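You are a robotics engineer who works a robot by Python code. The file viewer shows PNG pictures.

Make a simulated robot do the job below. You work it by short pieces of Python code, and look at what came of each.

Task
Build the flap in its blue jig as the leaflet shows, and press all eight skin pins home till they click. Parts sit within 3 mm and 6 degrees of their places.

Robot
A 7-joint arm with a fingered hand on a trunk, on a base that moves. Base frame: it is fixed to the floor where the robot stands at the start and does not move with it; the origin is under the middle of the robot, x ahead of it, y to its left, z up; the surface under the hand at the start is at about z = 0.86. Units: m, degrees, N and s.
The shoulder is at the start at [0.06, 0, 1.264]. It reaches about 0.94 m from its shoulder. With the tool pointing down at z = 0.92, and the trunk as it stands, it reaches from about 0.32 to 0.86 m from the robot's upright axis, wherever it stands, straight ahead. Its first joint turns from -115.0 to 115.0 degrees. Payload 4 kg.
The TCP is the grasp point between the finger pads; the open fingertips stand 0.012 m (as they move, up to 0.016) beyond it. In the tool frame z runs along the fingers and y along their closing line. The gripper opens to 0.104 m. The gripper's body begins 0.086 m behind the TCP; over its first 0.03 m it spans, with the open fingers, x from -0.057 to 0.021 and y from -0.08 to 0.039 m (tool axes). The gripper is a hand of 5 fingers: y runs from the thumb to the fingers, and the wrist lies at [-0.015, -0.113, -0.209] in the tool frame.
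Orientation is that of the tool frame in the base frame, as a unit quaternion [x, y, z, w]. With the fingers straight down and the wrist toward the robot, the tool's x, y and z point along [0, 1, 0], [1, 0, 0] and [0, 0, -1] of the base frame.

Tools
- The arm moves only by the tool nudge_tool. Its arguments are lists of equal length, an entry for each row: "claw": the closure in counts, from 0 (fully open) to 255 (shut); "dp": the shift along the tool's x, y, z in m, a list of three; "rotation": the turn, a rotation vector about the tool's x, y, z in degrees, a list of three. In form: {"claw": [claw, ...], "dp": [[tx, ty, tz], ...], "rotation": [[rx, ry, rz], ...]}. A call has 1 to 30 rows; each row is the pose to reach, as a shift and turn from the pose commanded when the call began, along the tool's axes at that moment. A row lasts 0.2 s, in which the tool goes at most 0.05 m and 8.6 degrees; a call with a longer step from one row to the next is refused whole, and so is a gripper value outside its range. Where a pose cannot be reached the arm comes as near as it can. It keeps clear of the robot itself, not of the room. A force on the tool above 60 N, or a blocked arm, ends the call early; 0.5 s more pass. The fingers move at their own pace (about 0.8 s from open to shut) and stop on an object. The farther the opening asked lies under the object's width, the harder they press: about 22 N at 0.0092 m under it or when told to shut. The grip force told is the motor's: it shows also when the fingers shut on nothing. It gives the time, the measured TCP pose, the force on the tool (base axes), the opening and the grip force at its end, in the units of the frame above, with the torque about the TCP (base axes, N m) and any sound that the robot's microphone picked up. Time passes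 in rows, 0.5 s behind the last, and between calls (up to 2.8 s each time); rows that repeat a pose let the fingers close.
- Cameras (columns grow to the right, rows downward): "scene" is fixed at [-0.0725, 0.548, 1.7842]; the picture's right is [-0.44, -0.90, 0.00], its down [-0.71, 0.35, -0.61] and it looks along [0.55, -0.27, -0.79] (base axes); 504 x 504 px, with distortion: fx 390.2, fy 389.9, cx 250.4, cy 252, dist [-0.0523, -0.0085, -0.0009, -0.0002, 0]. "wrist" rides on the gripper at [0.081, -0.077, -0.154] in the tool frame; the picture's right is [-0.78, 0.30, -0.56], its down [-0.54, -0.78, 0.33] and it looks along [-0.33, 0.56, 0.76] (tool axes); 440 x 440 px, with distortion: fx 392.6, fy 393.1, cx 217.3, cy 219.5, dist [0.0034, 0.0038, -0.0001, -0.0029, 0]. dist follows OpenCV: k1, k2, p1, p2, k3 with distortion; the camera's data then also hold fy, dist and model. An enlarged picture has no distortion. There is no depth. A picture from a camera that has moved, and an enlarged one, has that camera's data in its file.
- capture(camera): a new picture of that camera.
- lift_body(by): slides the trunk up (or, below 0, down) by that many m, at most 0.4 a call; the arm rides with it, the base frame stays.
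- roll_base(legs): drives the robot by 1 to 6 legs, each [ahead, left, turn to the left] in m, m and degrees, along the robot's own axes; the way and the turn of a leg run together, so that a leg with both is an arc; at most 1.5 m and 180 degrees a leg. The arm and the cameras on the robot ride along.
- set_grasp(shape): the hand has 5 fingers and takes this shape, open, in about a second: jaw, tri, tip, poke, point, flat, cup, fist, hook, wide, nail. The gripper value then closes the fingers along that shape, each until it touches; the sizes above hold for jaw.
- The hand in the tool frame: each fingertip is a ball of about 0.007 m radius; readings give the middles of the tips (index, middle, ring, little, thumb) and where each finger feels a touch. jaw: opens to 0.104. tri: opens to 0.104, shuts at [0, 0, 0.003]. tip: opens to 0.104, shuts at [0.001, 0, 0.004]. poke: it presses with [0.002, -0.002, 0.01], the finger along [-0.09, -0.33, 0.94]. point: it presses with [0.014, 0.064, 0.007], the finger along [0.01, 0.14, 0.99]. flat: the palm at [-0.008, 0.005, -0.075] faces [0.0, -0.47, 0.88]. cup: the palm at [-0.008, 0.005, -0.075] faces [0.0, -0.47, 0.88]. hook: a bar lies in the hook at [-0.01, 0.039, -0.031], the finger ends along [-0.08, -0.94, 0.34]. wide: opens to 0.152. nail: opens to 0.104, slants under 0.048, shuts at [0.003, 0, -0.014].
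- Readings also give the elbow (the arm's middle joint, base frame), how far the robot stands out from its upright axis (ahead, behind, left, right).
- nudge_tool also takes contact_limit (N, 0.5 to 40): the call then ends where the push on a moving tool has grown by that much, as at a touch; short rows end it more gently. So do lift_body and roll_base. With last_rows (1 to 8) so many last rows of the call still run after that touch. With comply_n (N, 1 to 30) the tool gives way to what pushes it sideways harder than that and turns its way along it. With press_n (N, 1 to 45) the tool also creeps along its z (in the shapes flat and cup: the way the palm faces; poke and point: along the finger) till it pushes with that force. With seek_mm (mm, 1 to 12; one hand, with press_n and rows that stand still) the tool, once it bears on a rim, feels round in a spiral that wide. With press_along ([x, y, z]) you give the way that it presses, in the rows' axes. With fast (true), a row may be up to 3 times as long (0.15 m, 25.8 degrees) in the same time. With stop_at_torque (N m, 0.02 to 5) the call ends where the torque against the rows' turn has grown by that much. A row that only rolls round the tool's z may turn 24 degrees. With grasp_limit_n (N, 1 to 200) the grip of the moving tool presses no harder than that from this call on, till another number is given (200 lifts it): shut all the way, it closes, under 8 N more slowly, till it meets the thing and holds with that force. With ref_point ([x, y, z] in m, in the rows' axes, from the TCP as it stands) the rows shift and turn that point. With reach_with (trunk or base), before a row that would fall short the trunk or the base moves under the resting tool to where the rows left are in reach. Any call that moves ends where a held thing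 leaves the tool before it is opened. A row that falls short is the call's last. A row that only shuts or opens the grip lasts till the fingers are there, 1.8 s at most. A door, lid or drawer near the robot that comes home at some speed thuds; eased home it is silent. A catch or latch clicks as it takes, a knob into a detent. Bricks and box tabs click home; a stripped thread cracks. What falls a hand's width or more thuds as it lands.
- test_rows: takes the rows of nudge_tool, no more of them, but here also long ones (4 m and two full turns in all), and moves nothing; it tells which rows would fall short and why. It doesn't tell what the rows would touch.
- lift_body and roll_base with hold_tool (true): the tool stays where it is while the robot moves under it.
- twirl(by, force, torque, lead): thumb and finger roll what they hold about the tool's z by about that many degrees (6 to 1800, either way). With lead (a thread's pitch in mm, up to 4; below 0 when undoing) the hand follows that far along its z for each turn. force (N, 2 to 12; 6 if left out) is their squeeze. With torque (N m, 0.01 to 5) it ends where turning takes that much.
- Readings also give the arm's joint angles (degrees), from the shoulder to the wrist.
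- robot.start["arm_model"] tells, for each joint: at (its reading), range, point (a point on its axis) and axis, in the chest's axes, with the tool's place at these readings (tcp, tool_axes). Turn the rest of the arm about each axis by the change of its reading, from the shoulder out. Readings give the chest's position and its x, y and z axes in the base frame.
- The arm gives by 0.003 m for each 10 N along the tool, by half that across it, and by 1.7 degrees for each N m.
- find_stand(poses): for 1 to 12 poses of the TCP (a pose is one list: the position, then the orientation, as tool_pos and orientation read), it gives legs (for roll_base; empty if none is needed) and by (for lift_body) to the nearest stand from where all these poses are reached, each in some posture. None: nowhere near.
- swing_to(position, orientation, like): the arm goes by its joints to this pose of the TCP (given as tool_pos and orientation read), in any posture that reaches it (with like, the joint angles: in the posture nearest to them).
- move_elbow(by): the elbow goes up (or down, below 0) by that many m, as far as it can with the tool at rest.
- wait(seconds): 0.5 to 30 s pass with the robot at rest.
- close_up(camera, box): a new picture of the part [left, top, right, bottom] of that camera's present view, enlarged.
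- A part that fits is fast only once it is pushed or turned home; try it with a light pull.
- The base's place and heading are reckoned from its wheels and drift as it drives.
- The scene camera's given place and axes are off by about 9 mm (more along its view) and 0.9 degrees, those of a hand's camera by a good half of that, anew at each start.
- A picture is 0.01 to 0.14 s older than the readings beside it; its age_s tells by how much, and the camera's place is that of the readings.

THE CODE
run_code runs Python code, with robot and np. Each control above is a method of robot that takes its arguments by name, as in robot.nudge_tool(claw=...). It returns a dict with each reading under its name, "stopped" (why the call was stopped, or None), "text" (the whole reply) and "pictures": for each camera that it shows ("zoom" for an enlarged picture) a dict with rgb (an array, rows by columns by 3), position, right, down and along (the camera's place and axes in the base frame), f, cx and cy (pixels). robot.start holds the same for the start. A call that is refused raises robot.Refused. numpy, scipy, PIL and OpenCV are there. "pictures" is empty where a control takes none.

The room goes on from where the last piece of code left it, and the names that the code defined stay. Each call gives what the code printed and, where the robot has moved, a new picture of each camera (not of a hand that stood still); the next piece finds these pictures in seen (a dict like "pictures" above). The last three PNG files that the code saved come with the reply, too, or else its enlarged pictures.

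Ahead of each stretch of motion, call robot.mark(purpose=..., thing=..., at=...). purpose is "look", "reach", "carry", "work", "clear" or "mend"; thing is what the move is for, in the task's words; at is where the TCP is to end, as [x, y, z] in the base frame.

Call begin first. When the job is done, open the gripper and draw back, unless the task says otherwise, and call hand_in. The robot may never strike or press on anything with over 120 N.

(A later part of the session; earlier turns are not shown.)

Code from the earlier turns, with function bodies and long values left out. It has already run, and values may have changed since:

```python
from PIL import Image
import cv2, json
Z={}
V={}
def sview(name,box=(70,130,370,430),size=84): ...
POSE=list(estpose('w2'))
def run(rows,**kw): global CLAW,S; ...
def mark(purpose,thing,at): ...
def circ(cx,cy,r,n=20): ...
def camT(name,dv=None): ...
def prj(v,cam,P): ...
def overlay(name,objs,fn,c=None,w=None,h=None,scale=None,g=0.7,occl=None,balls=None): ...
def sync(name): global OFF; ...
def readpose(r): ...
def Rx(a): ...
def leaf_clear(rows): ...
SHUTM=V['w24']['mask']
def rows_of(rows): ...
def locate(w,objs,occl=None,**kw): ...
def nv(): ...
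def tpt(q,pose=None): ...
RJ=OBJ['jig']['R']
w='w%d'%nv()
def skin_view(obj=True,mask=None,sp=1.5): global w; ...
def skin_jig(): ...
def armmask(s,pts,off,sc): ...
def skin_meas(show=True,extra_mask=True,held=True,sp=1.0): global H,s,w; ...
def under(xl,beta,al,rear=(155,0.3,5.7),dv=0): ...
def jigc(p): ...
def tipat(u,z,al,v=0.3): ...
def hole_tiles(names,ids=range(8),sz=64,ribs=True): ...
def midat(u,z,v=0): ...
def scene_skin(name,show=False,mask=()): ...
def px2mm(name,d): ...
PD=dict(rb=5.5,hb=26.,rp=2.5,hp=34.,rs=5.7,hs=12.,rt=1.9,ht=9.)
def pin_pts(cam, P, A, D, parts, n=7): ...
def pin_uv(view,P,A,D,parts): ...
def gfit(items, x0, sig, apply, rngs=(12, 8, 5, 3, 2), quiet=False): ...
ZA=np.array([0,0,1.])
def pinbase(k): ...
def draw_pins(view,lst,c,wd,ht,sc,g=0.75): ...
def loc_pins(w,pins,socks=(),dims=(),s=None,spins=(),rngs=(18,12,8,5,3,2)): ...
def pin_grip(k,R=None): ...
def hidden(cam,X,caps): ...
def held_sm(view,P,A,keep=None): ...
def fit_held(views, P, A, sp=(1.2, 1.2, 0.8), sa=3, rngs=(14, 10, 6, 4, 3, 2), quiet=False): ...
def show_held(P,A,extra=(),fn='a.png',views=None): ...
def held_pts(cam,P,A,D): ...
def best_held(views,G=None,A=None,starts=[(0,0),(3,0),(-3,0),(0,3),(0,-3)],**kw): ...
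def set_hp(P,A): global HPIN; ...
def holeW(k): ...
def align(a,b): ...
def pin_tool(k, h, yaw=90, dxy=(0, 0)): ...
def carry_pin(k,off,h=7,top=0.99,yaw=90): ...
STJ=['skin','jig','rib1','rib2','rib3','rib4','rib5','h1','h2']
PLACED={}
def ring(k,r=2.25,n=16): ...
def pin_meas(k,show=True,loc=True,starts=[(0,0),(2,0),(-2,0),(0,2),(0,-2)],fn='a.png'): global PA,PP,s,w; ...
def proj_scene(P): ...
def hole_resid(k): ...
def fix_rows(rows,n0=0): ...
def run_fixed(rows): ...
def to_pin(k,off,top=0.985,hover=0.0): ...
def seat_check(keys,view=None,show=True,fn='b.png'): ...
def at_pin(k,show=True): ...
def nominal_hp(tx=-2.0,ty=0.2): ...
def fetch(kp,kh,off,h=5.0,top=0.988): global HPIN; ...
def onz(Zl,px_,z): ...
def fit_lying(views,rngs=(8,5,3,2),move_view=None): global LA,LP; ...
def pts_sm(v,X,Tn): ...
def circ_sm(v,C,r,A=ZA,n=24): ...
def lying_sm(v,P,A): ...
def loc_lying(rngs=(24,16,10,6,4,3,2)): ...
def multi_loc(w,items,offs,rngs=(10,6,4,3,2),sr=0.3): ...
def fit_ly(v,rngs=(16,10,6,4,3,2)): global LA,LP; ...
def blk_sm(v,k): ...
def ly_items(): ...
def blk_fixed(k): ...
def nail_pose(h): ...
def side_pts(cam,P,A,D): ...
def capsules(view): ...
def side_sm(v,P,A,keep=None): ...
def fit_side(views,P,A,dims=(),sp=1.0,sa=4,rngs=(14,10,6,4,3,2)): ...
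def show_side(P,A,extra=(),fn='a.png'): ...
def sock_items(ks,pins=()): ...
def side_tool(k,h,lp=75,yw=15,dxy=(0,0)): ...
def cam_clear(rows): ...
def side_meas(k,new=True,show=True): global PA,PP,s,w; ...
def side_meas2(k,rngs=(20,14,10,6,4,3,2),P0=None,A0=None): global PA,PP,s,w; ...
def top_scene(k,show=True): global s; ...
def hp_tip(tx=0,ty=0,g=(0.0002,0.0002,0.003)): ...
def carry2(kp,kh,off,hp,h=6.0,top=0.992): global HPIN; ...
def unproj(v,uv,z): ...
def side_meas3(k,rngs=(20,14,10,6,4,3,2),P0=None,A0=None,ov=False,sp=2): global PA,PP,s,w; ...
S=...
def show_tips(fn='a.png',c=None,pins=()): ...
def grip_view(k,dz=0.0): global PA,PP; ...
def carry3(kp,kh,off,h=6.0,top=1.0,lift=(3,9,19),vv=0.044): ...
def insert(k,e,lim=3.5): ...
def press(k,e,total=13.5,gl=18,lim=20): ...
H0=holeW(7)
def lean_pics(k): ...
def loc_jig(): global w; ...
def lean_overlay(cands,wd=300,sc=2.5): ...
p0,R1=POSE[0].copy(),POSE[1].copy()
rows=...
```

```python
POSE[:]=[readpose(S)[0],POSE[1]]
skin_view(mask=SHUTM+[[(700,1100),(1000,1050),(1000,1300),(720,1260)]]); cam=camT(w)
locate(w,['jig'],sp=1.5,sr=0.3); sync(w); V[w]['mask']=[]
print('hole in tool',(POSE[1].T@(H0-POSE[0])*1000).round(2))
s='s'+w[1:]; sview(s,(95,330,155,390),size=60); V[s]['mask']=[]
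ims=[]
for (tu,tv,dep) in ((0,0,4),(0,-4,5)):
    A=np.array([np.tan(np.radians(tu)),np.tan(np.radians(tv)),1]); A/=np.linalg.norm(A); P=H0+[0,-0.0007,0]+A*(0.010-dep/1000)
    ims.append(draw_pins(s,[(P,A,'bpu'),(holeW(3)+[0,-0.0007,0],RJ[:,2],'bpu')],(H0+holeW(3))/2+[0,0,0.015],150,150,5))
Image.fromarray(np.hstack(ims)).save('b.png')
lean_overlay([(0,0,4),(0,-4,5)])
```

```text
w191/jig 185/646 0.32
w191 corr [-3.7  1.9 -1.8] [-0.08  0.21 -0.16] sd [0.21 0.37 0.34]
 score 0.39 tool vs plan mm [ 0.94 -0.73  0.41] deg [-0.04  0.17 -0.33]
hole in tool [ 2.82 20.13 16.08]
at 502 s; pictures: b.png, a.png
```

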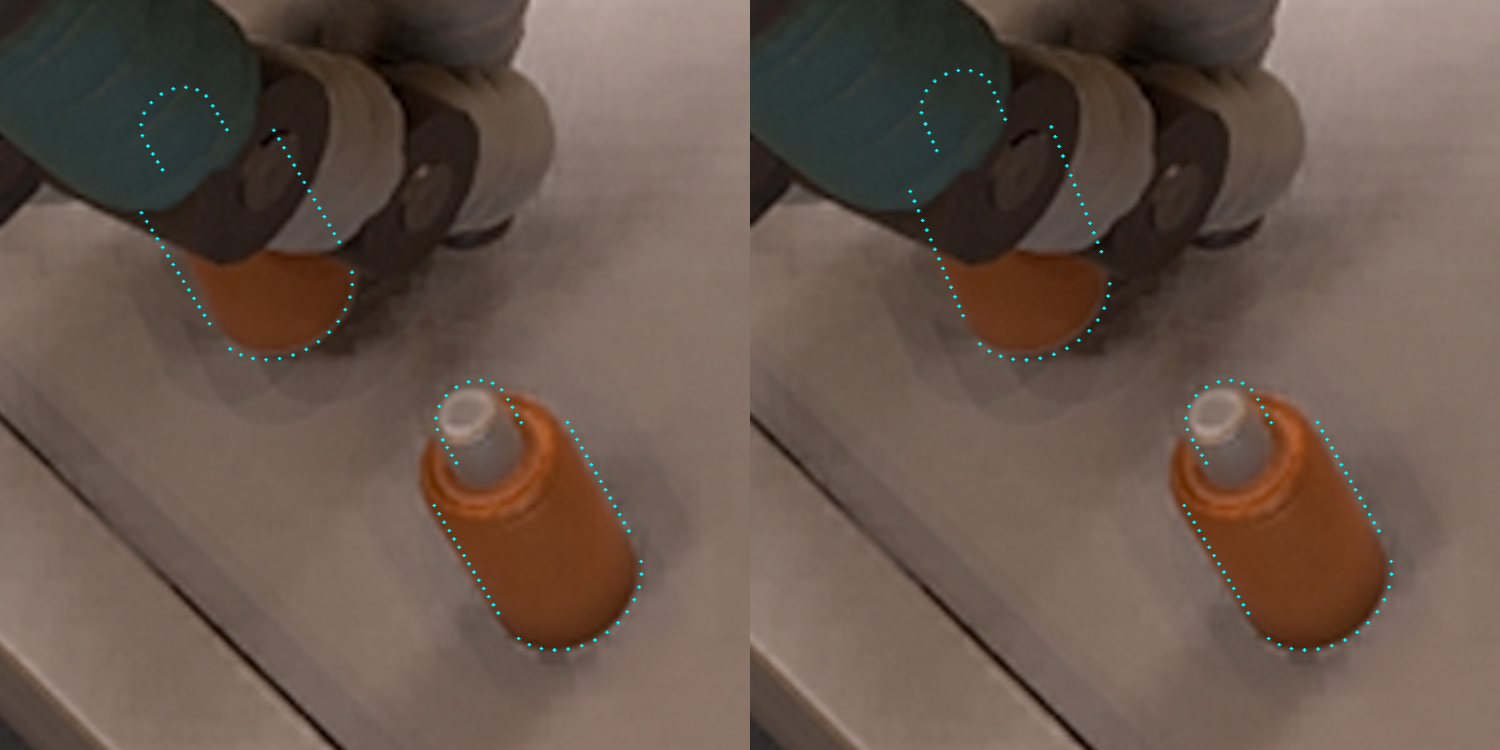

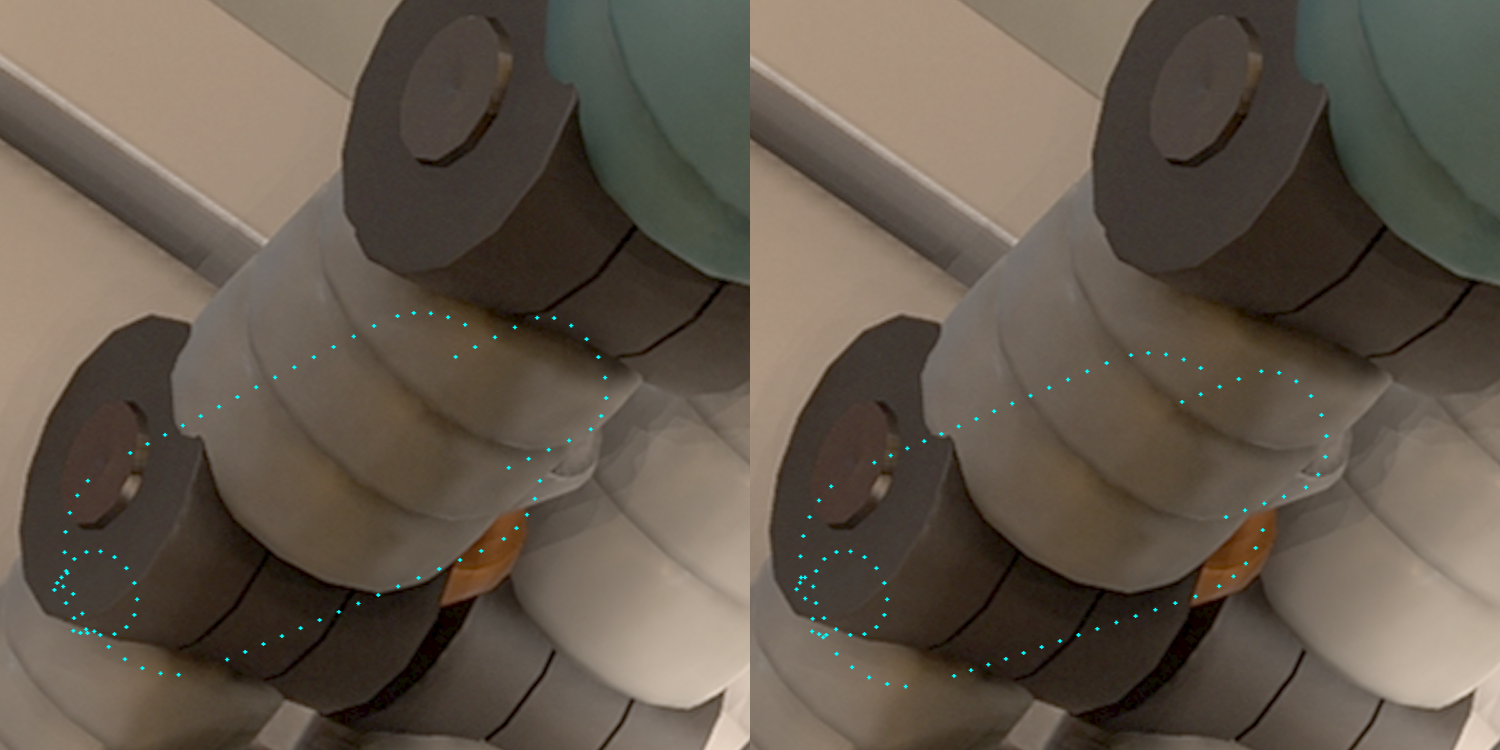

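```python
p0,R1=POSE[0].copy(),POSE[1].copy()
mark('mend','skin pin',p0+[0,0.001,-0.003])
rows=[(p0+np.array([du,dv,dz])/1000,R1,255) for du,dv,dz in ((-0.2,0.6,-0.4),(-0.4,1.0,-1.2),(-0.5,1.0,-2.0),(-0.5,0.8,-2.7),(-0.5,0.5,-3.2))]
r=run(rows,contact_limit=6)
def pin_scene(k,cands,dv=0.0,wd=150):
    global s
    s='s%d'%nv(); cs=proj_scene(holeW(k)+[0,0,0.015]); sview(s,(int(cs[0])-30,int(cs[1])-30,int(cs[0])+30,int(cs[1])+30),size=60); V[s]['mask']=[]; ims=[]
    for (tu,tv,dep) in cands:
        A=np.array([np.tan(np.radians(tu)),np.tan(np.radians(tv)),1]); A/=np.linalg.norm(A); P=holeW(k)+[0,dv,0]+A*(0.010-dep/1000)
        ims.append(draw_pins(s,[(P,A,'bpu')]+[(q+[0,dv,0],RJ[:,2],'bpu') for q in PLACED.values()],holeW(k)+[-0.012,0,0.015],wd,wd,5,g=0.55))
    Image.fromarray(np.hstack(ims)).save('b.png')
pin_scene(7,[(0,0,4),(0,0,6)]); lean_pics(7)
```

```text
t 504.1 | stopped: None | read-est mm [ 0.9 -1.6  3.2] deg [ 0.24 -0.33  0.22] | at [0.6315 0.4136 0.9308] | F [1.8 0.5 3.4] M [ 0.1  -0.04  0.  ] | open 0.0 grip 5.1
    fingertips: [[0.0074, 0.0027, 0.003], [-0.0083, 0.0031, 0.0024], [-0.0243, -0.0044, -0.0643], [-0.037, -0.0062, -0.0703], [0.0, 0.0005, 0.0012]] | touch: [[0.0067, 0.0148, -0.0138], [-0.003, 0.0175, -0.0073], -, -, -] | joint angles: [-17.3, 65.0, 31.5, 64.8, 7.4, 36.8, -68.7] | joints allow a turn about the tool's z of: [160.0, -50.0]
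at 504 s; pictures: scene, wrist, b.png, a.png
```

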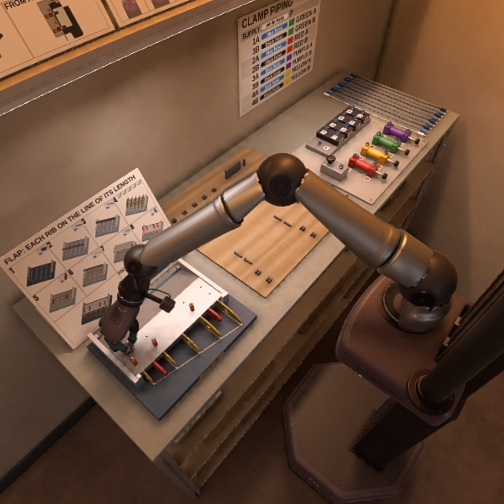

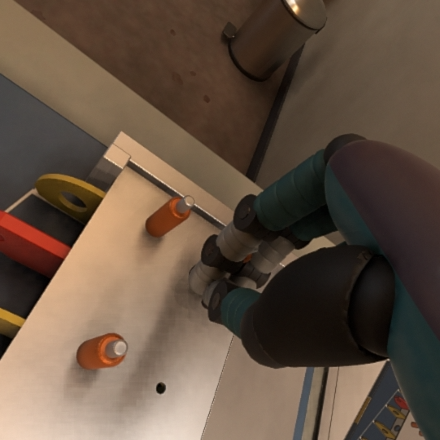

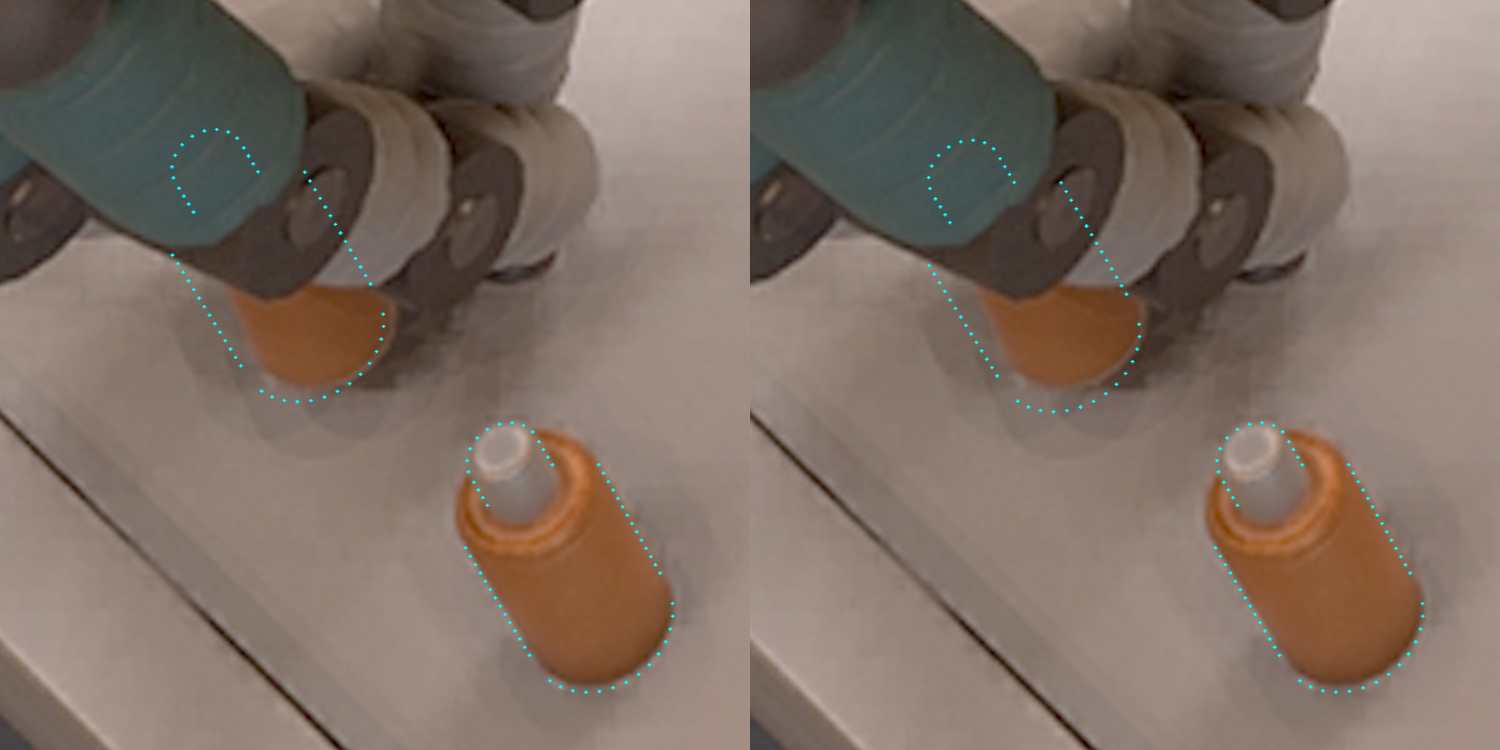

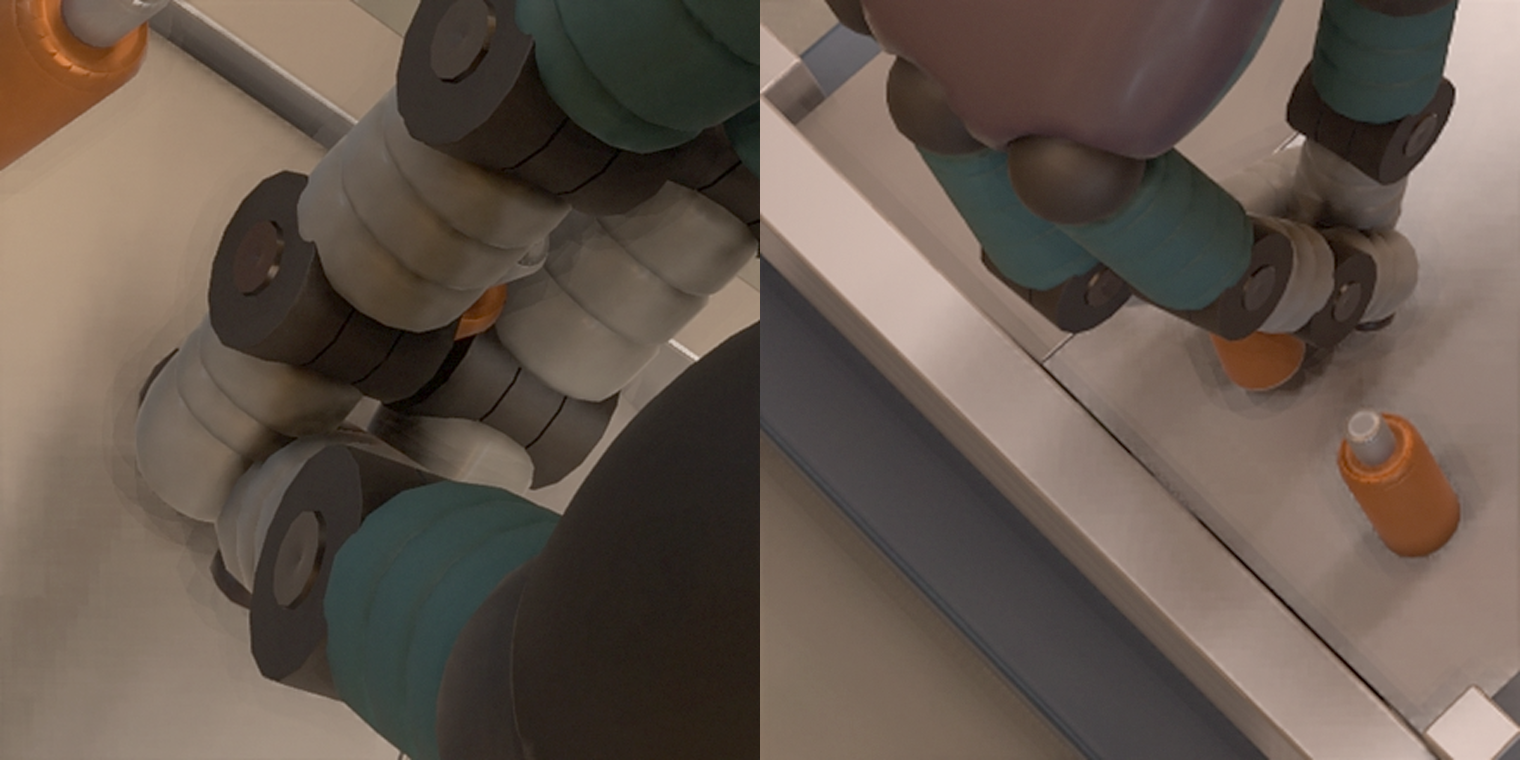

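```python
p0,R1=POSE[0].copy(),POSE[1].copy()
rows=[(p0+np.array([0.5*f,1.6*f,0])/1000,R1,255) for f in (0.4,0.8,1,1,1,1)]
r=run(rows,press_n=7)
pin_scene(7,[(0,0,4),(0,0,6)]); lean_pics(7)
```

```text
t 505.7 | stopped: None | read-est mm [0. 0. 0.] deg [0. 0. 0.] | at [0.6322 0.4148 0.9323] | F [0.7 0.6 6.7] M [ 0.11 -0.01 -0.02] | open 0.0 grip 4.9
    mean force: [0.95, 0.28, 6.37] | fingertips: [[0.0074, 0.0027, 0.003], [-0.0083, 0.0031, 0.0024], [-0.0243, -0.0044, -0.0643], [-0.037, -0.0062, -0.0703], [0.0, 0.0005, 0.0012]] | touch: [[0.0068, 0.0147, -0.0138], [-0.0036, 0.0181, -0.0081], -, -, -] | joint angles: [-17.6, 65.4, 31.5, 64.2, 7.3, 36.8, -68.7] | joints allow a turn about the tool's z of: [160.0, -50.0]
at 506 s; pictures: scene, wrist, b.png, a.png
```

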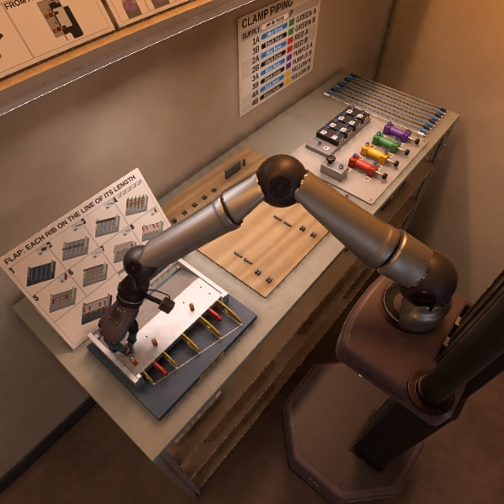

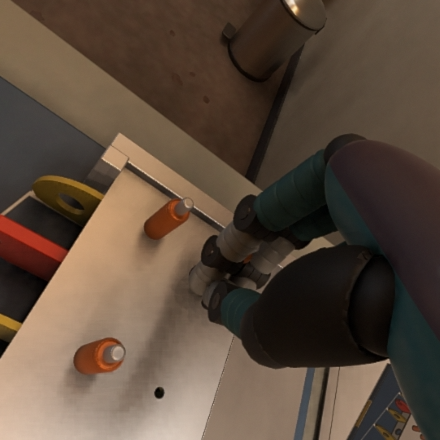

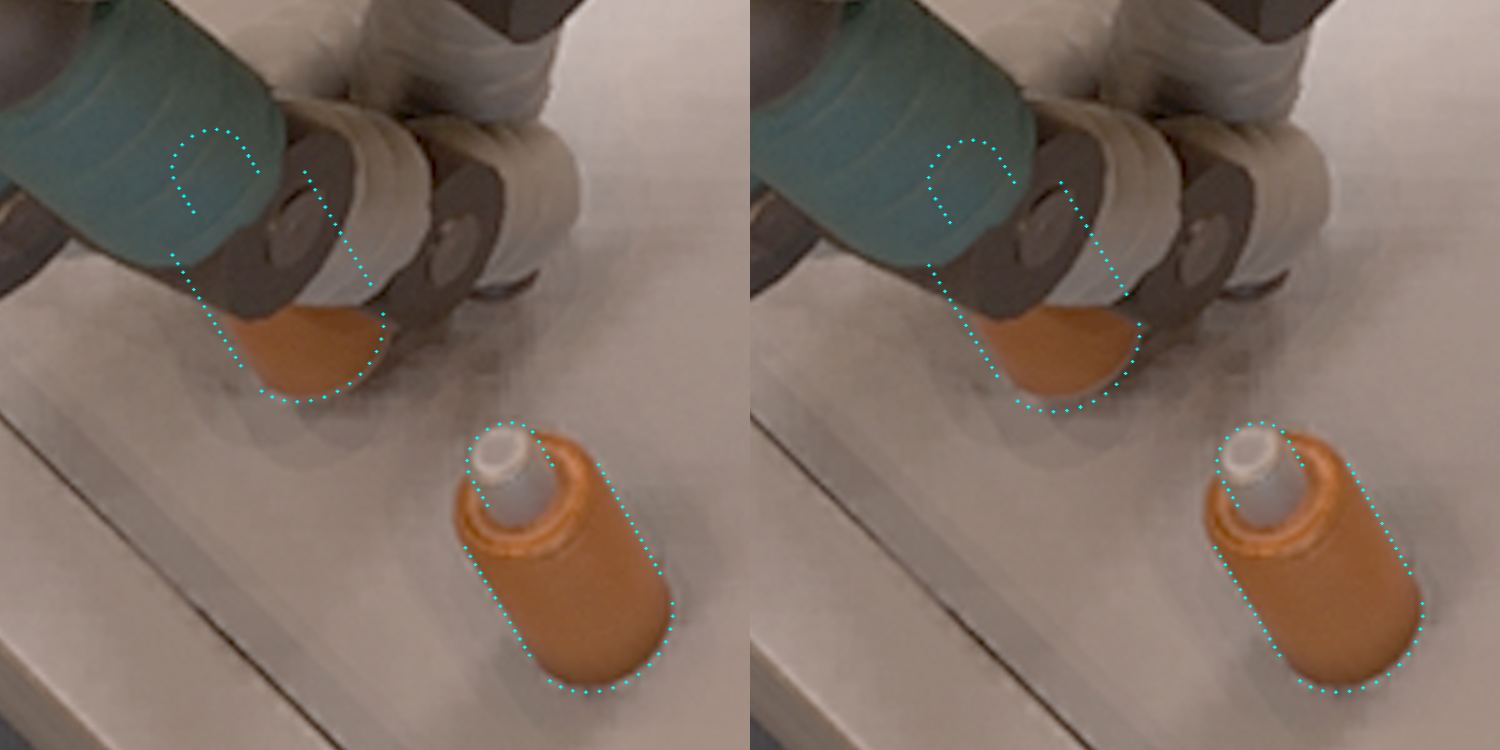

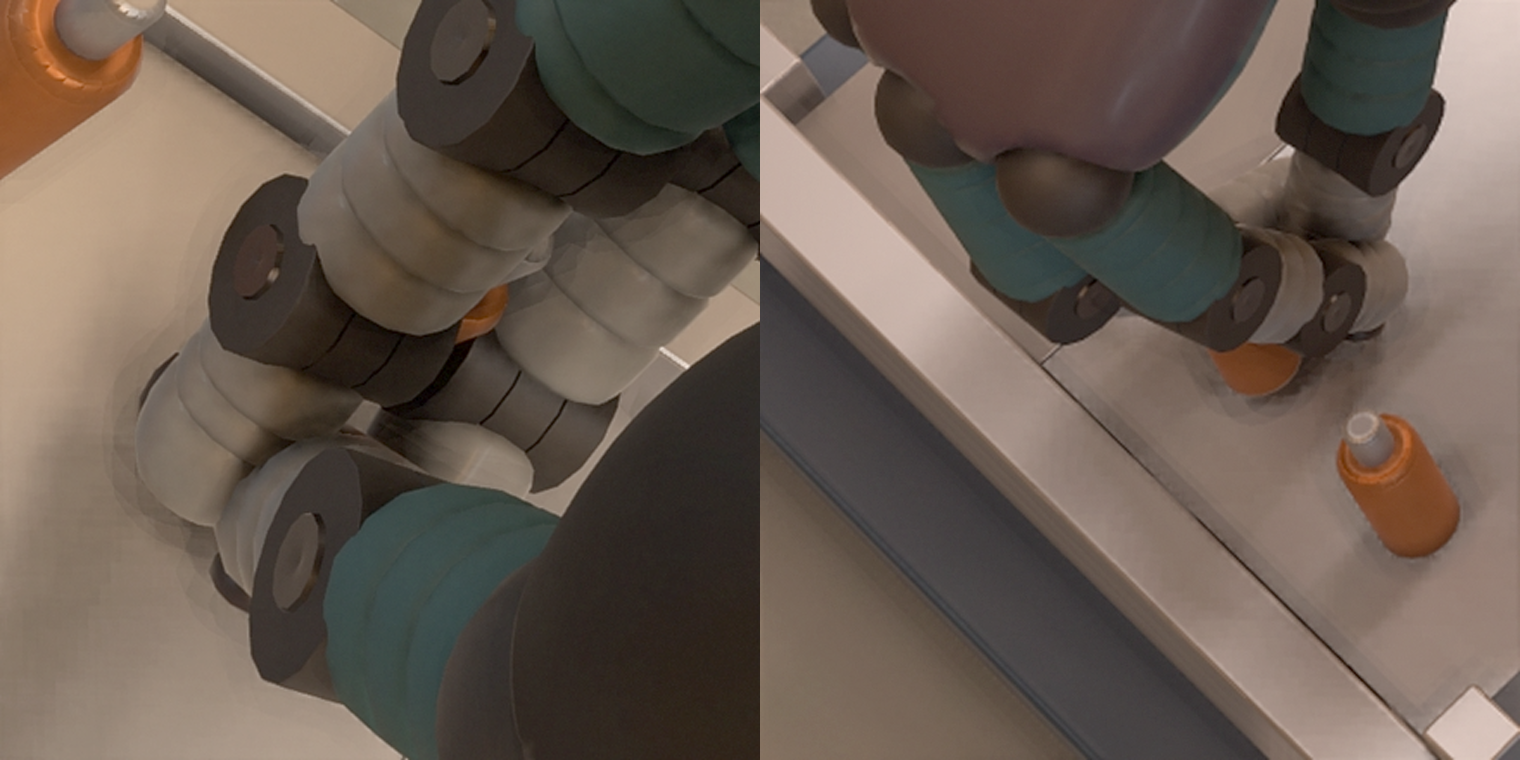

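```python
p0,R1=POSE[0].copy(),POSE[1].copy(); g_t=np.array([0.002,0.0185,-0.0105]); G=p0+R1@g_t
rows=[]
for a in (2,5,8,11,13.5,15):
    R=Rx(-a)@R1; rows.append((G-R@g_t,R,255))
print(leaf_clear(rows),robot.test_rows(**rows_of(rows))['text'][:30])
mark('mend','skin pin',rows[-1][0]-[0,0,0.005])
r=run(rows,contact_limit=7)
pin_scene(7,[(0,0,4),(0,0,6)]); lean_pics(7)
```

```text
0.13 every row is in reach
fingerti
t 507.4 | stopped: None | read-est mm [ 1.1  2.2 -0.8] deg [ 0.19  0.06 -0.29] | at [0.6322 0.4128 0.9375] | F [1.1 0.6 3.7] M [ 0.1   0.01 -0.03] | open 0.0 grip 5.2
    fingertips: [[0.0074, 0.0027, 0.003], [-0.0083, 0.0031, 0.0024], [-0.0243, -0.0044, -0.0643], [-0.037, -0.0062, -0.0703], [0.0, 0.0005, 0.0012]] | touch: [[0.0075, 0.0145, -0.0138], [-0.0028, 0.0191, -0.0098], -, -, -] | joint angles: [-29.2, 65.1, 19.6, 54.1, 0.7, 49.6, -55.2] | joints allow a turn about the tool's z of: [140.0, -30.0]
at 507 s; pictures: scene, wrist, b.png, a.png
```

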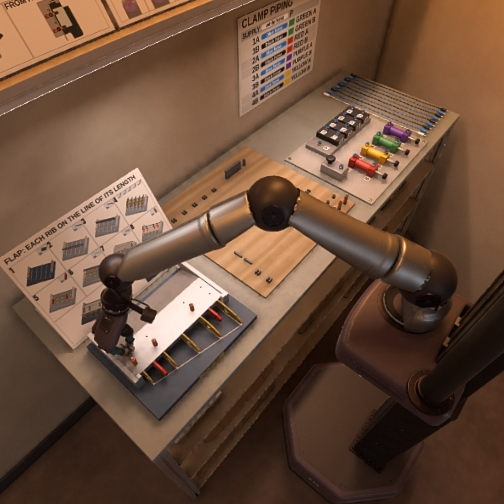

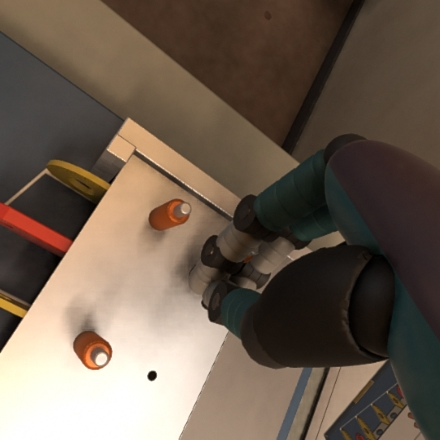

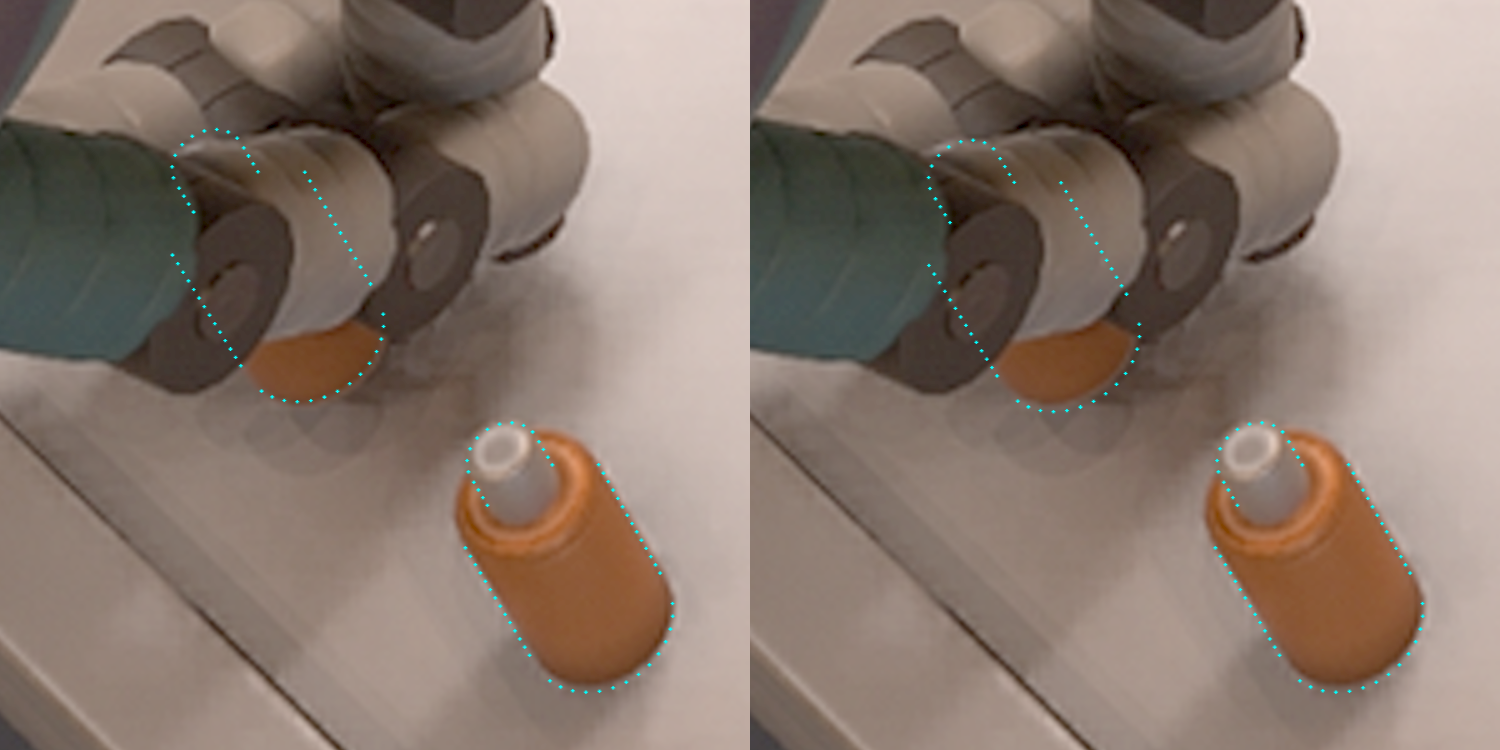

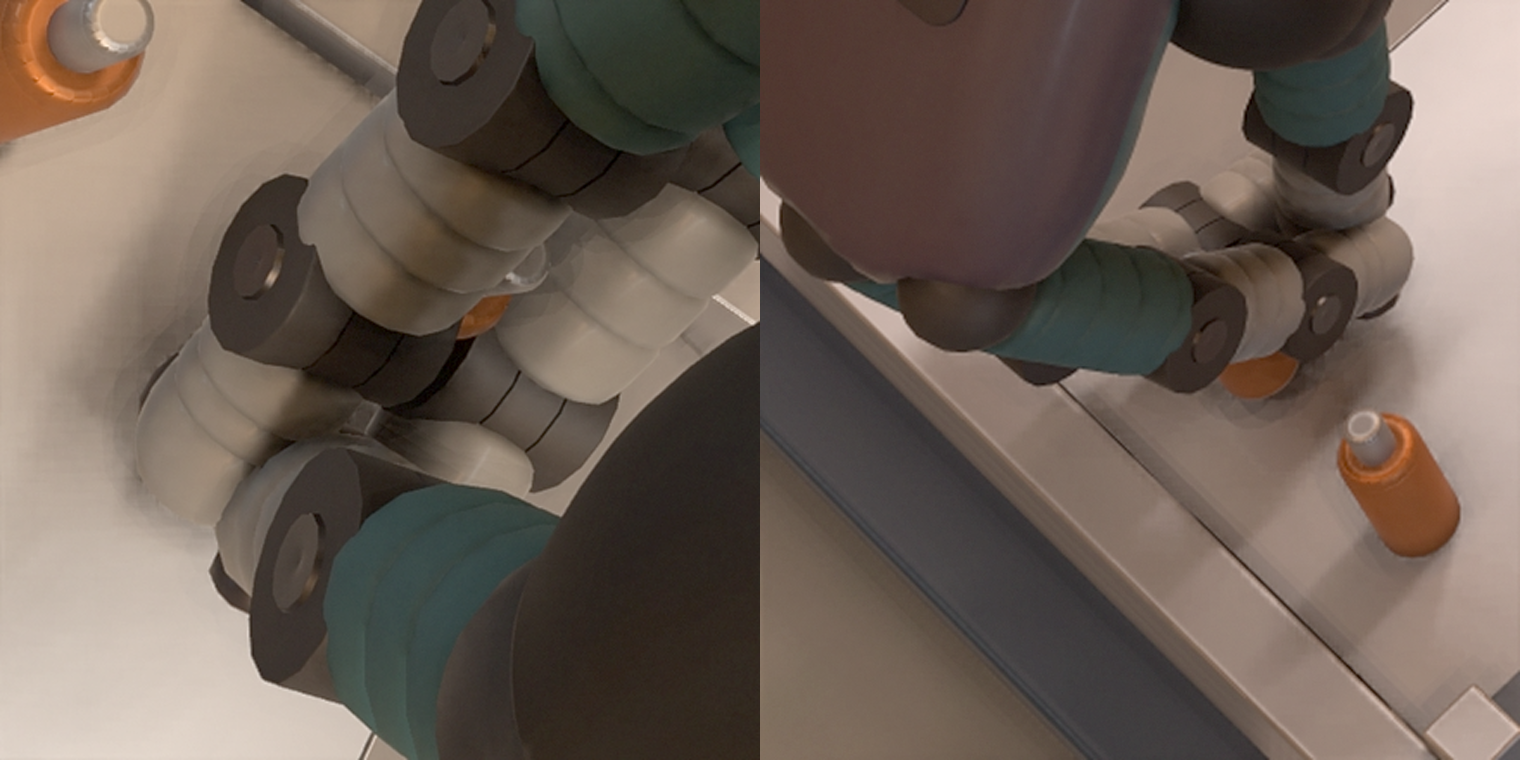

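```python
loc_jig(); print('hole in tool',(POSE[1].T@(H0-POSE[0])*1000).round(2), 'tip clearance',[round((tpt(S['fingertips'][i])[2]-0.007-H0[2])*1000,1) for i in (0,1,4)])
lean_overlay([(0,0,5),(0,4,5)])
```

```text
w195/skin 319/324 0.34  w195/jig 183/279 0.57  w195/rib1 14/95 1.37  w195/rib3 11/83 1.61  w195/h1 99/100 0.43
w195 corr [-5.4  0.6 -2.4] [-0.05 -0.   -0.08] sd [0.05 0.08 0.11]
 score 0.82 tool vs plan mm [-1.57 -1.28 -0.4 ] deg [ 0.21 -0.02 -0.39]
hole in tool [ 2.67 23.58 12.94] tip clearance [np.float64(8.1), np.float64(8.3), np.float64(10.3)]
at 507 s; pictures: a.png
```

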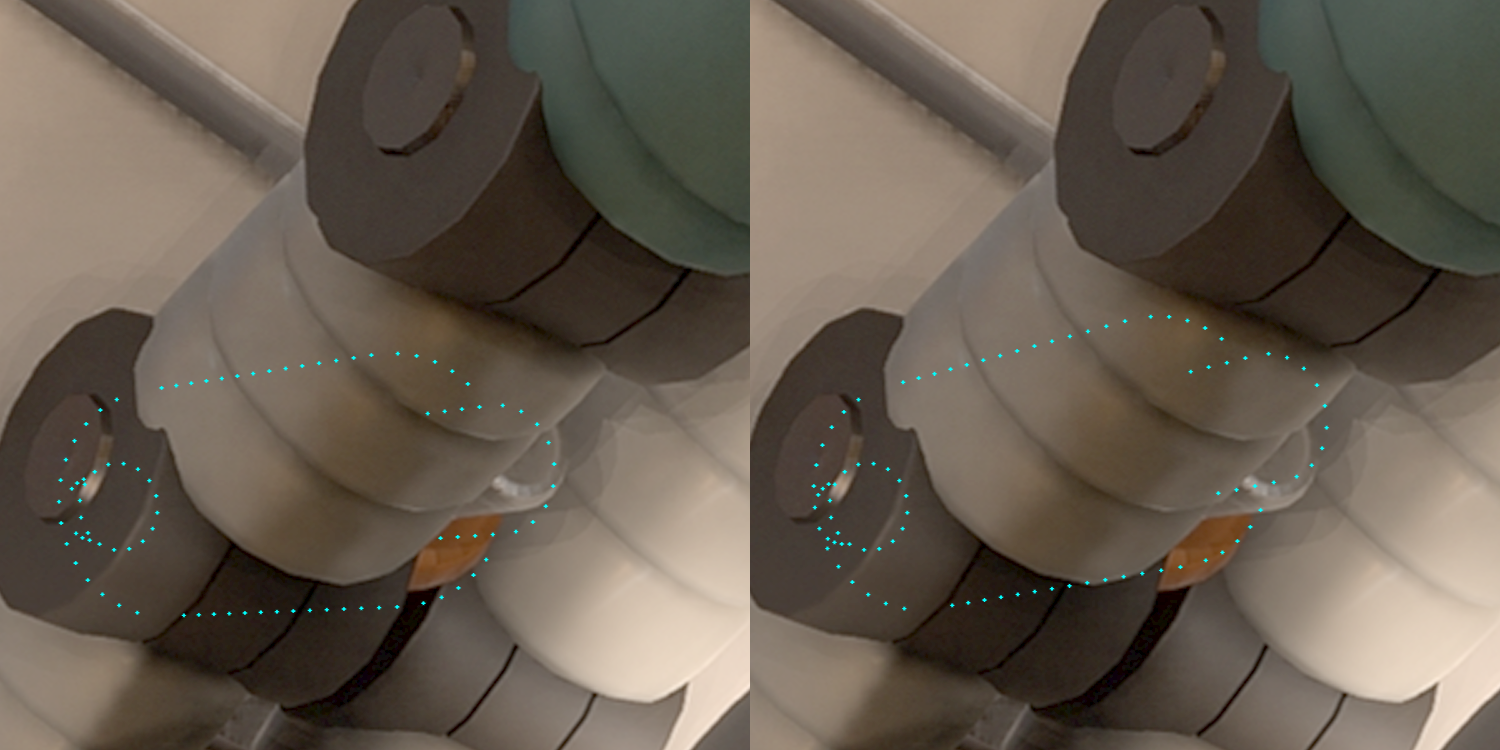

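```python
p0,R1=POSE[0].copy(),POSE[1].copy()
rows=[(p0+np.array([0,-0.9*f,0])/1000,R1,255) for f in (0.5,1,1,1,1,1,1)]
r=run(rows,press_n=14,press_along=(R1.T@(-RJ[:,2])).tolist())
pin_scene(7,[(0,0,7),(0,0,9.3)]); lean_pics(7)
```

```text
t 509.0 | stopped: None | read-est mm [0. 0. 0.] deg [0. 0. 0.] | at [0.6299 0.4123 0.9312] | F [-0.4 -0.1 12.4] M [ 0.25  0.01 -0.03] | open 0.0 grip 5.1
    mean force: [0.49, 0.99, 8.69] | fingertips: [[0.0079, 0.0019, 0.0028], [-0.0095, 0.0014, 0.0026], [-0.0243, -0.0044, -0.0643], [-0.037, -0.0062, -0.0703], [-0.0002, -0.0008, 0.0013]] | touch: [[0.0063, 0.0142, -0.0141], [-0.0029, 0.0184, -0.0099], -, -, -] | joint angles: [-29.2, 65.6, 19.7, 54.2, 0.7, 48.7, -55.4] | joints allow a turn about the tool's z of: [140.0, -30.0] | heard: snap
at 509 s; pictures: scene, wrist, b.png, a.png
```

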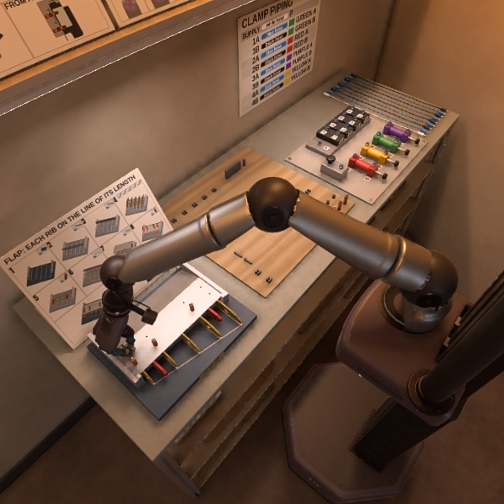

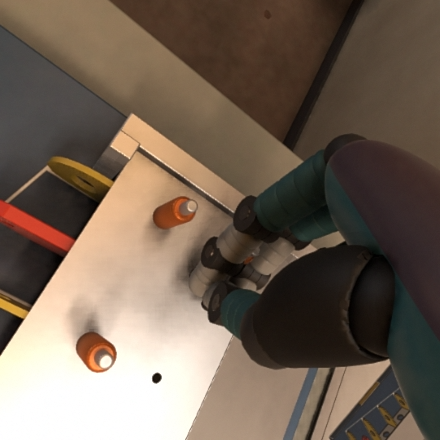

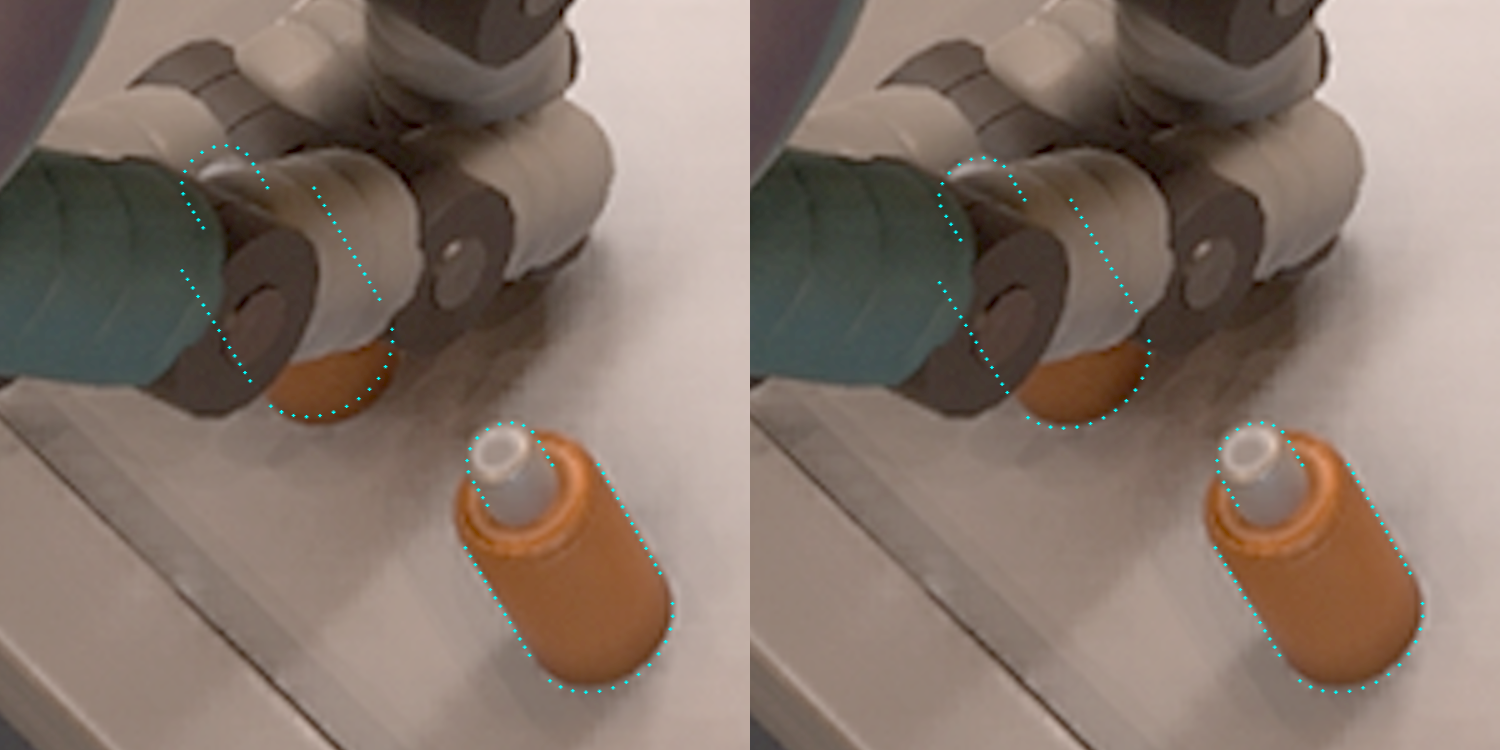

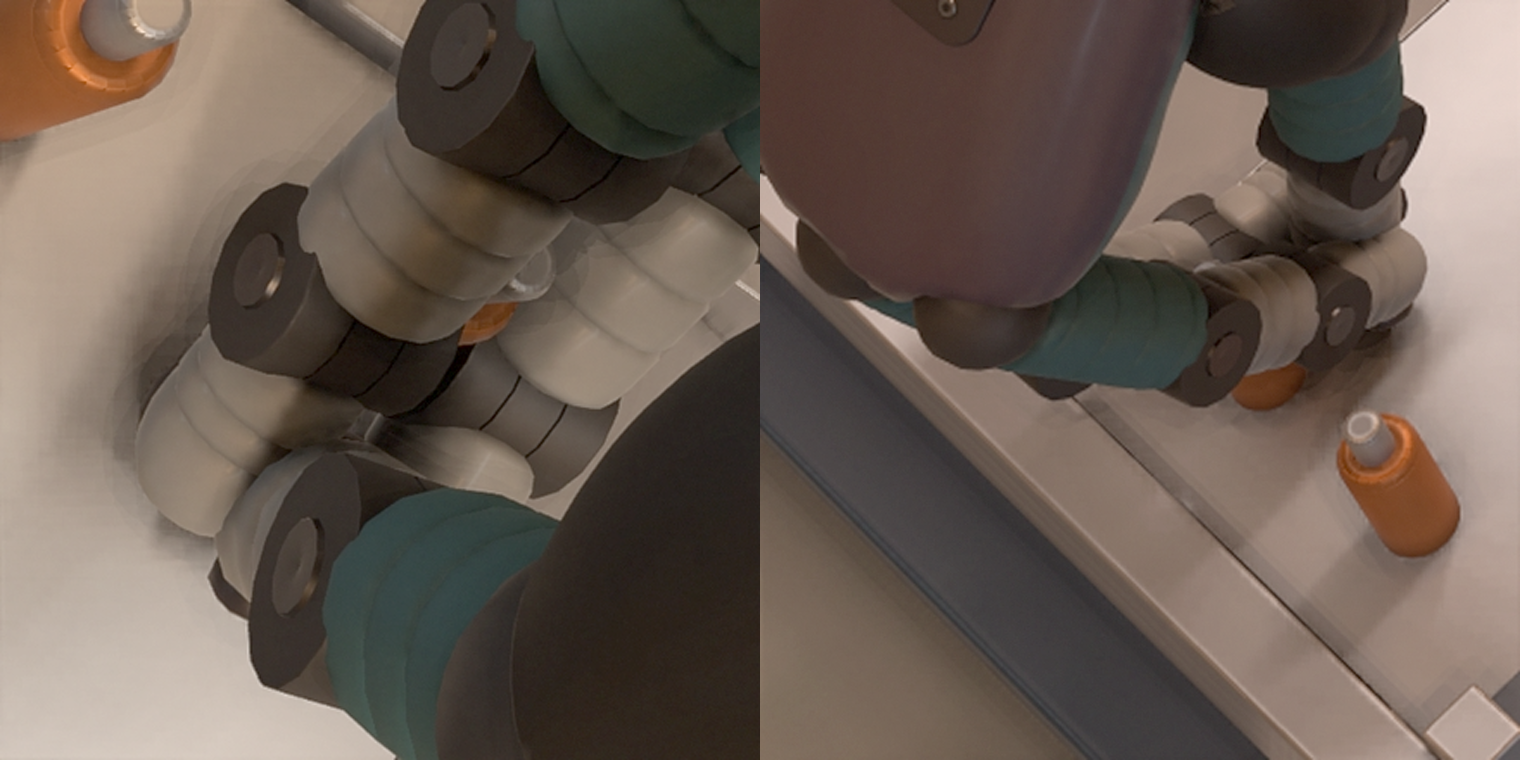

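```python
PLACED[7]=holeW(7)
p0,R1=POSE[0].copy(),POSE[1].copy()
mark('clear','skin pin',p0+[0,-0.012,0.02])
rows=[(p0+np.array([0,-dv,dz])/1000,R1,255) for dv,dz in ((0,3.5),(0.6,7),(2.2,9.5),(4.5,12),(7.5,15),(11,19),(14,24))]
r=run(rows)
seat_check([3,2,1,7]); lean_pics(7)
```

```text
t 510.9 | stopped: None | read-est mm [ 0.9 -2.4 -6.1] deg [-0.47  0.02  0.25] | at [0.6299 0.3983 0.9552] | F [-0.4  0.4 -0.2] M [-0.01  0.    0.  ] | open 0.0 grip 4.8
    fingertips: [[0.009, 0.0037, 0.0028], [-0.0095, 0.0014, 0.0026], [-0.0243, -0.0044, -0.0643], [-0.037, -0.0062, -0.0703], [-0.0002, -0.0008, 0.0013]] | joint angles: [-27.6, 62.5, 19.9, 57.2, 0.7, 49.7, -55.8] | joints allow a turn about the tool's z of: [150.0, -40.0]
(18, 130) base rel hole [-0.07 -0.38  0.69] tilt [ 0.  -0.6]
(18, 65) base rel hole [-0.1  -0.3   1.29] tilt [ 0.4 -0. ]
(18, -65) base rel hole [-0.05 -0.11  1.77] tilt [-0.5  0. ]
(52, 130) base rel hole [-0.13 -0.62  0.37] tilt [ 1.8 -0.5]
at 511 s; pictures: scene, wrist, b.png, a.png
```

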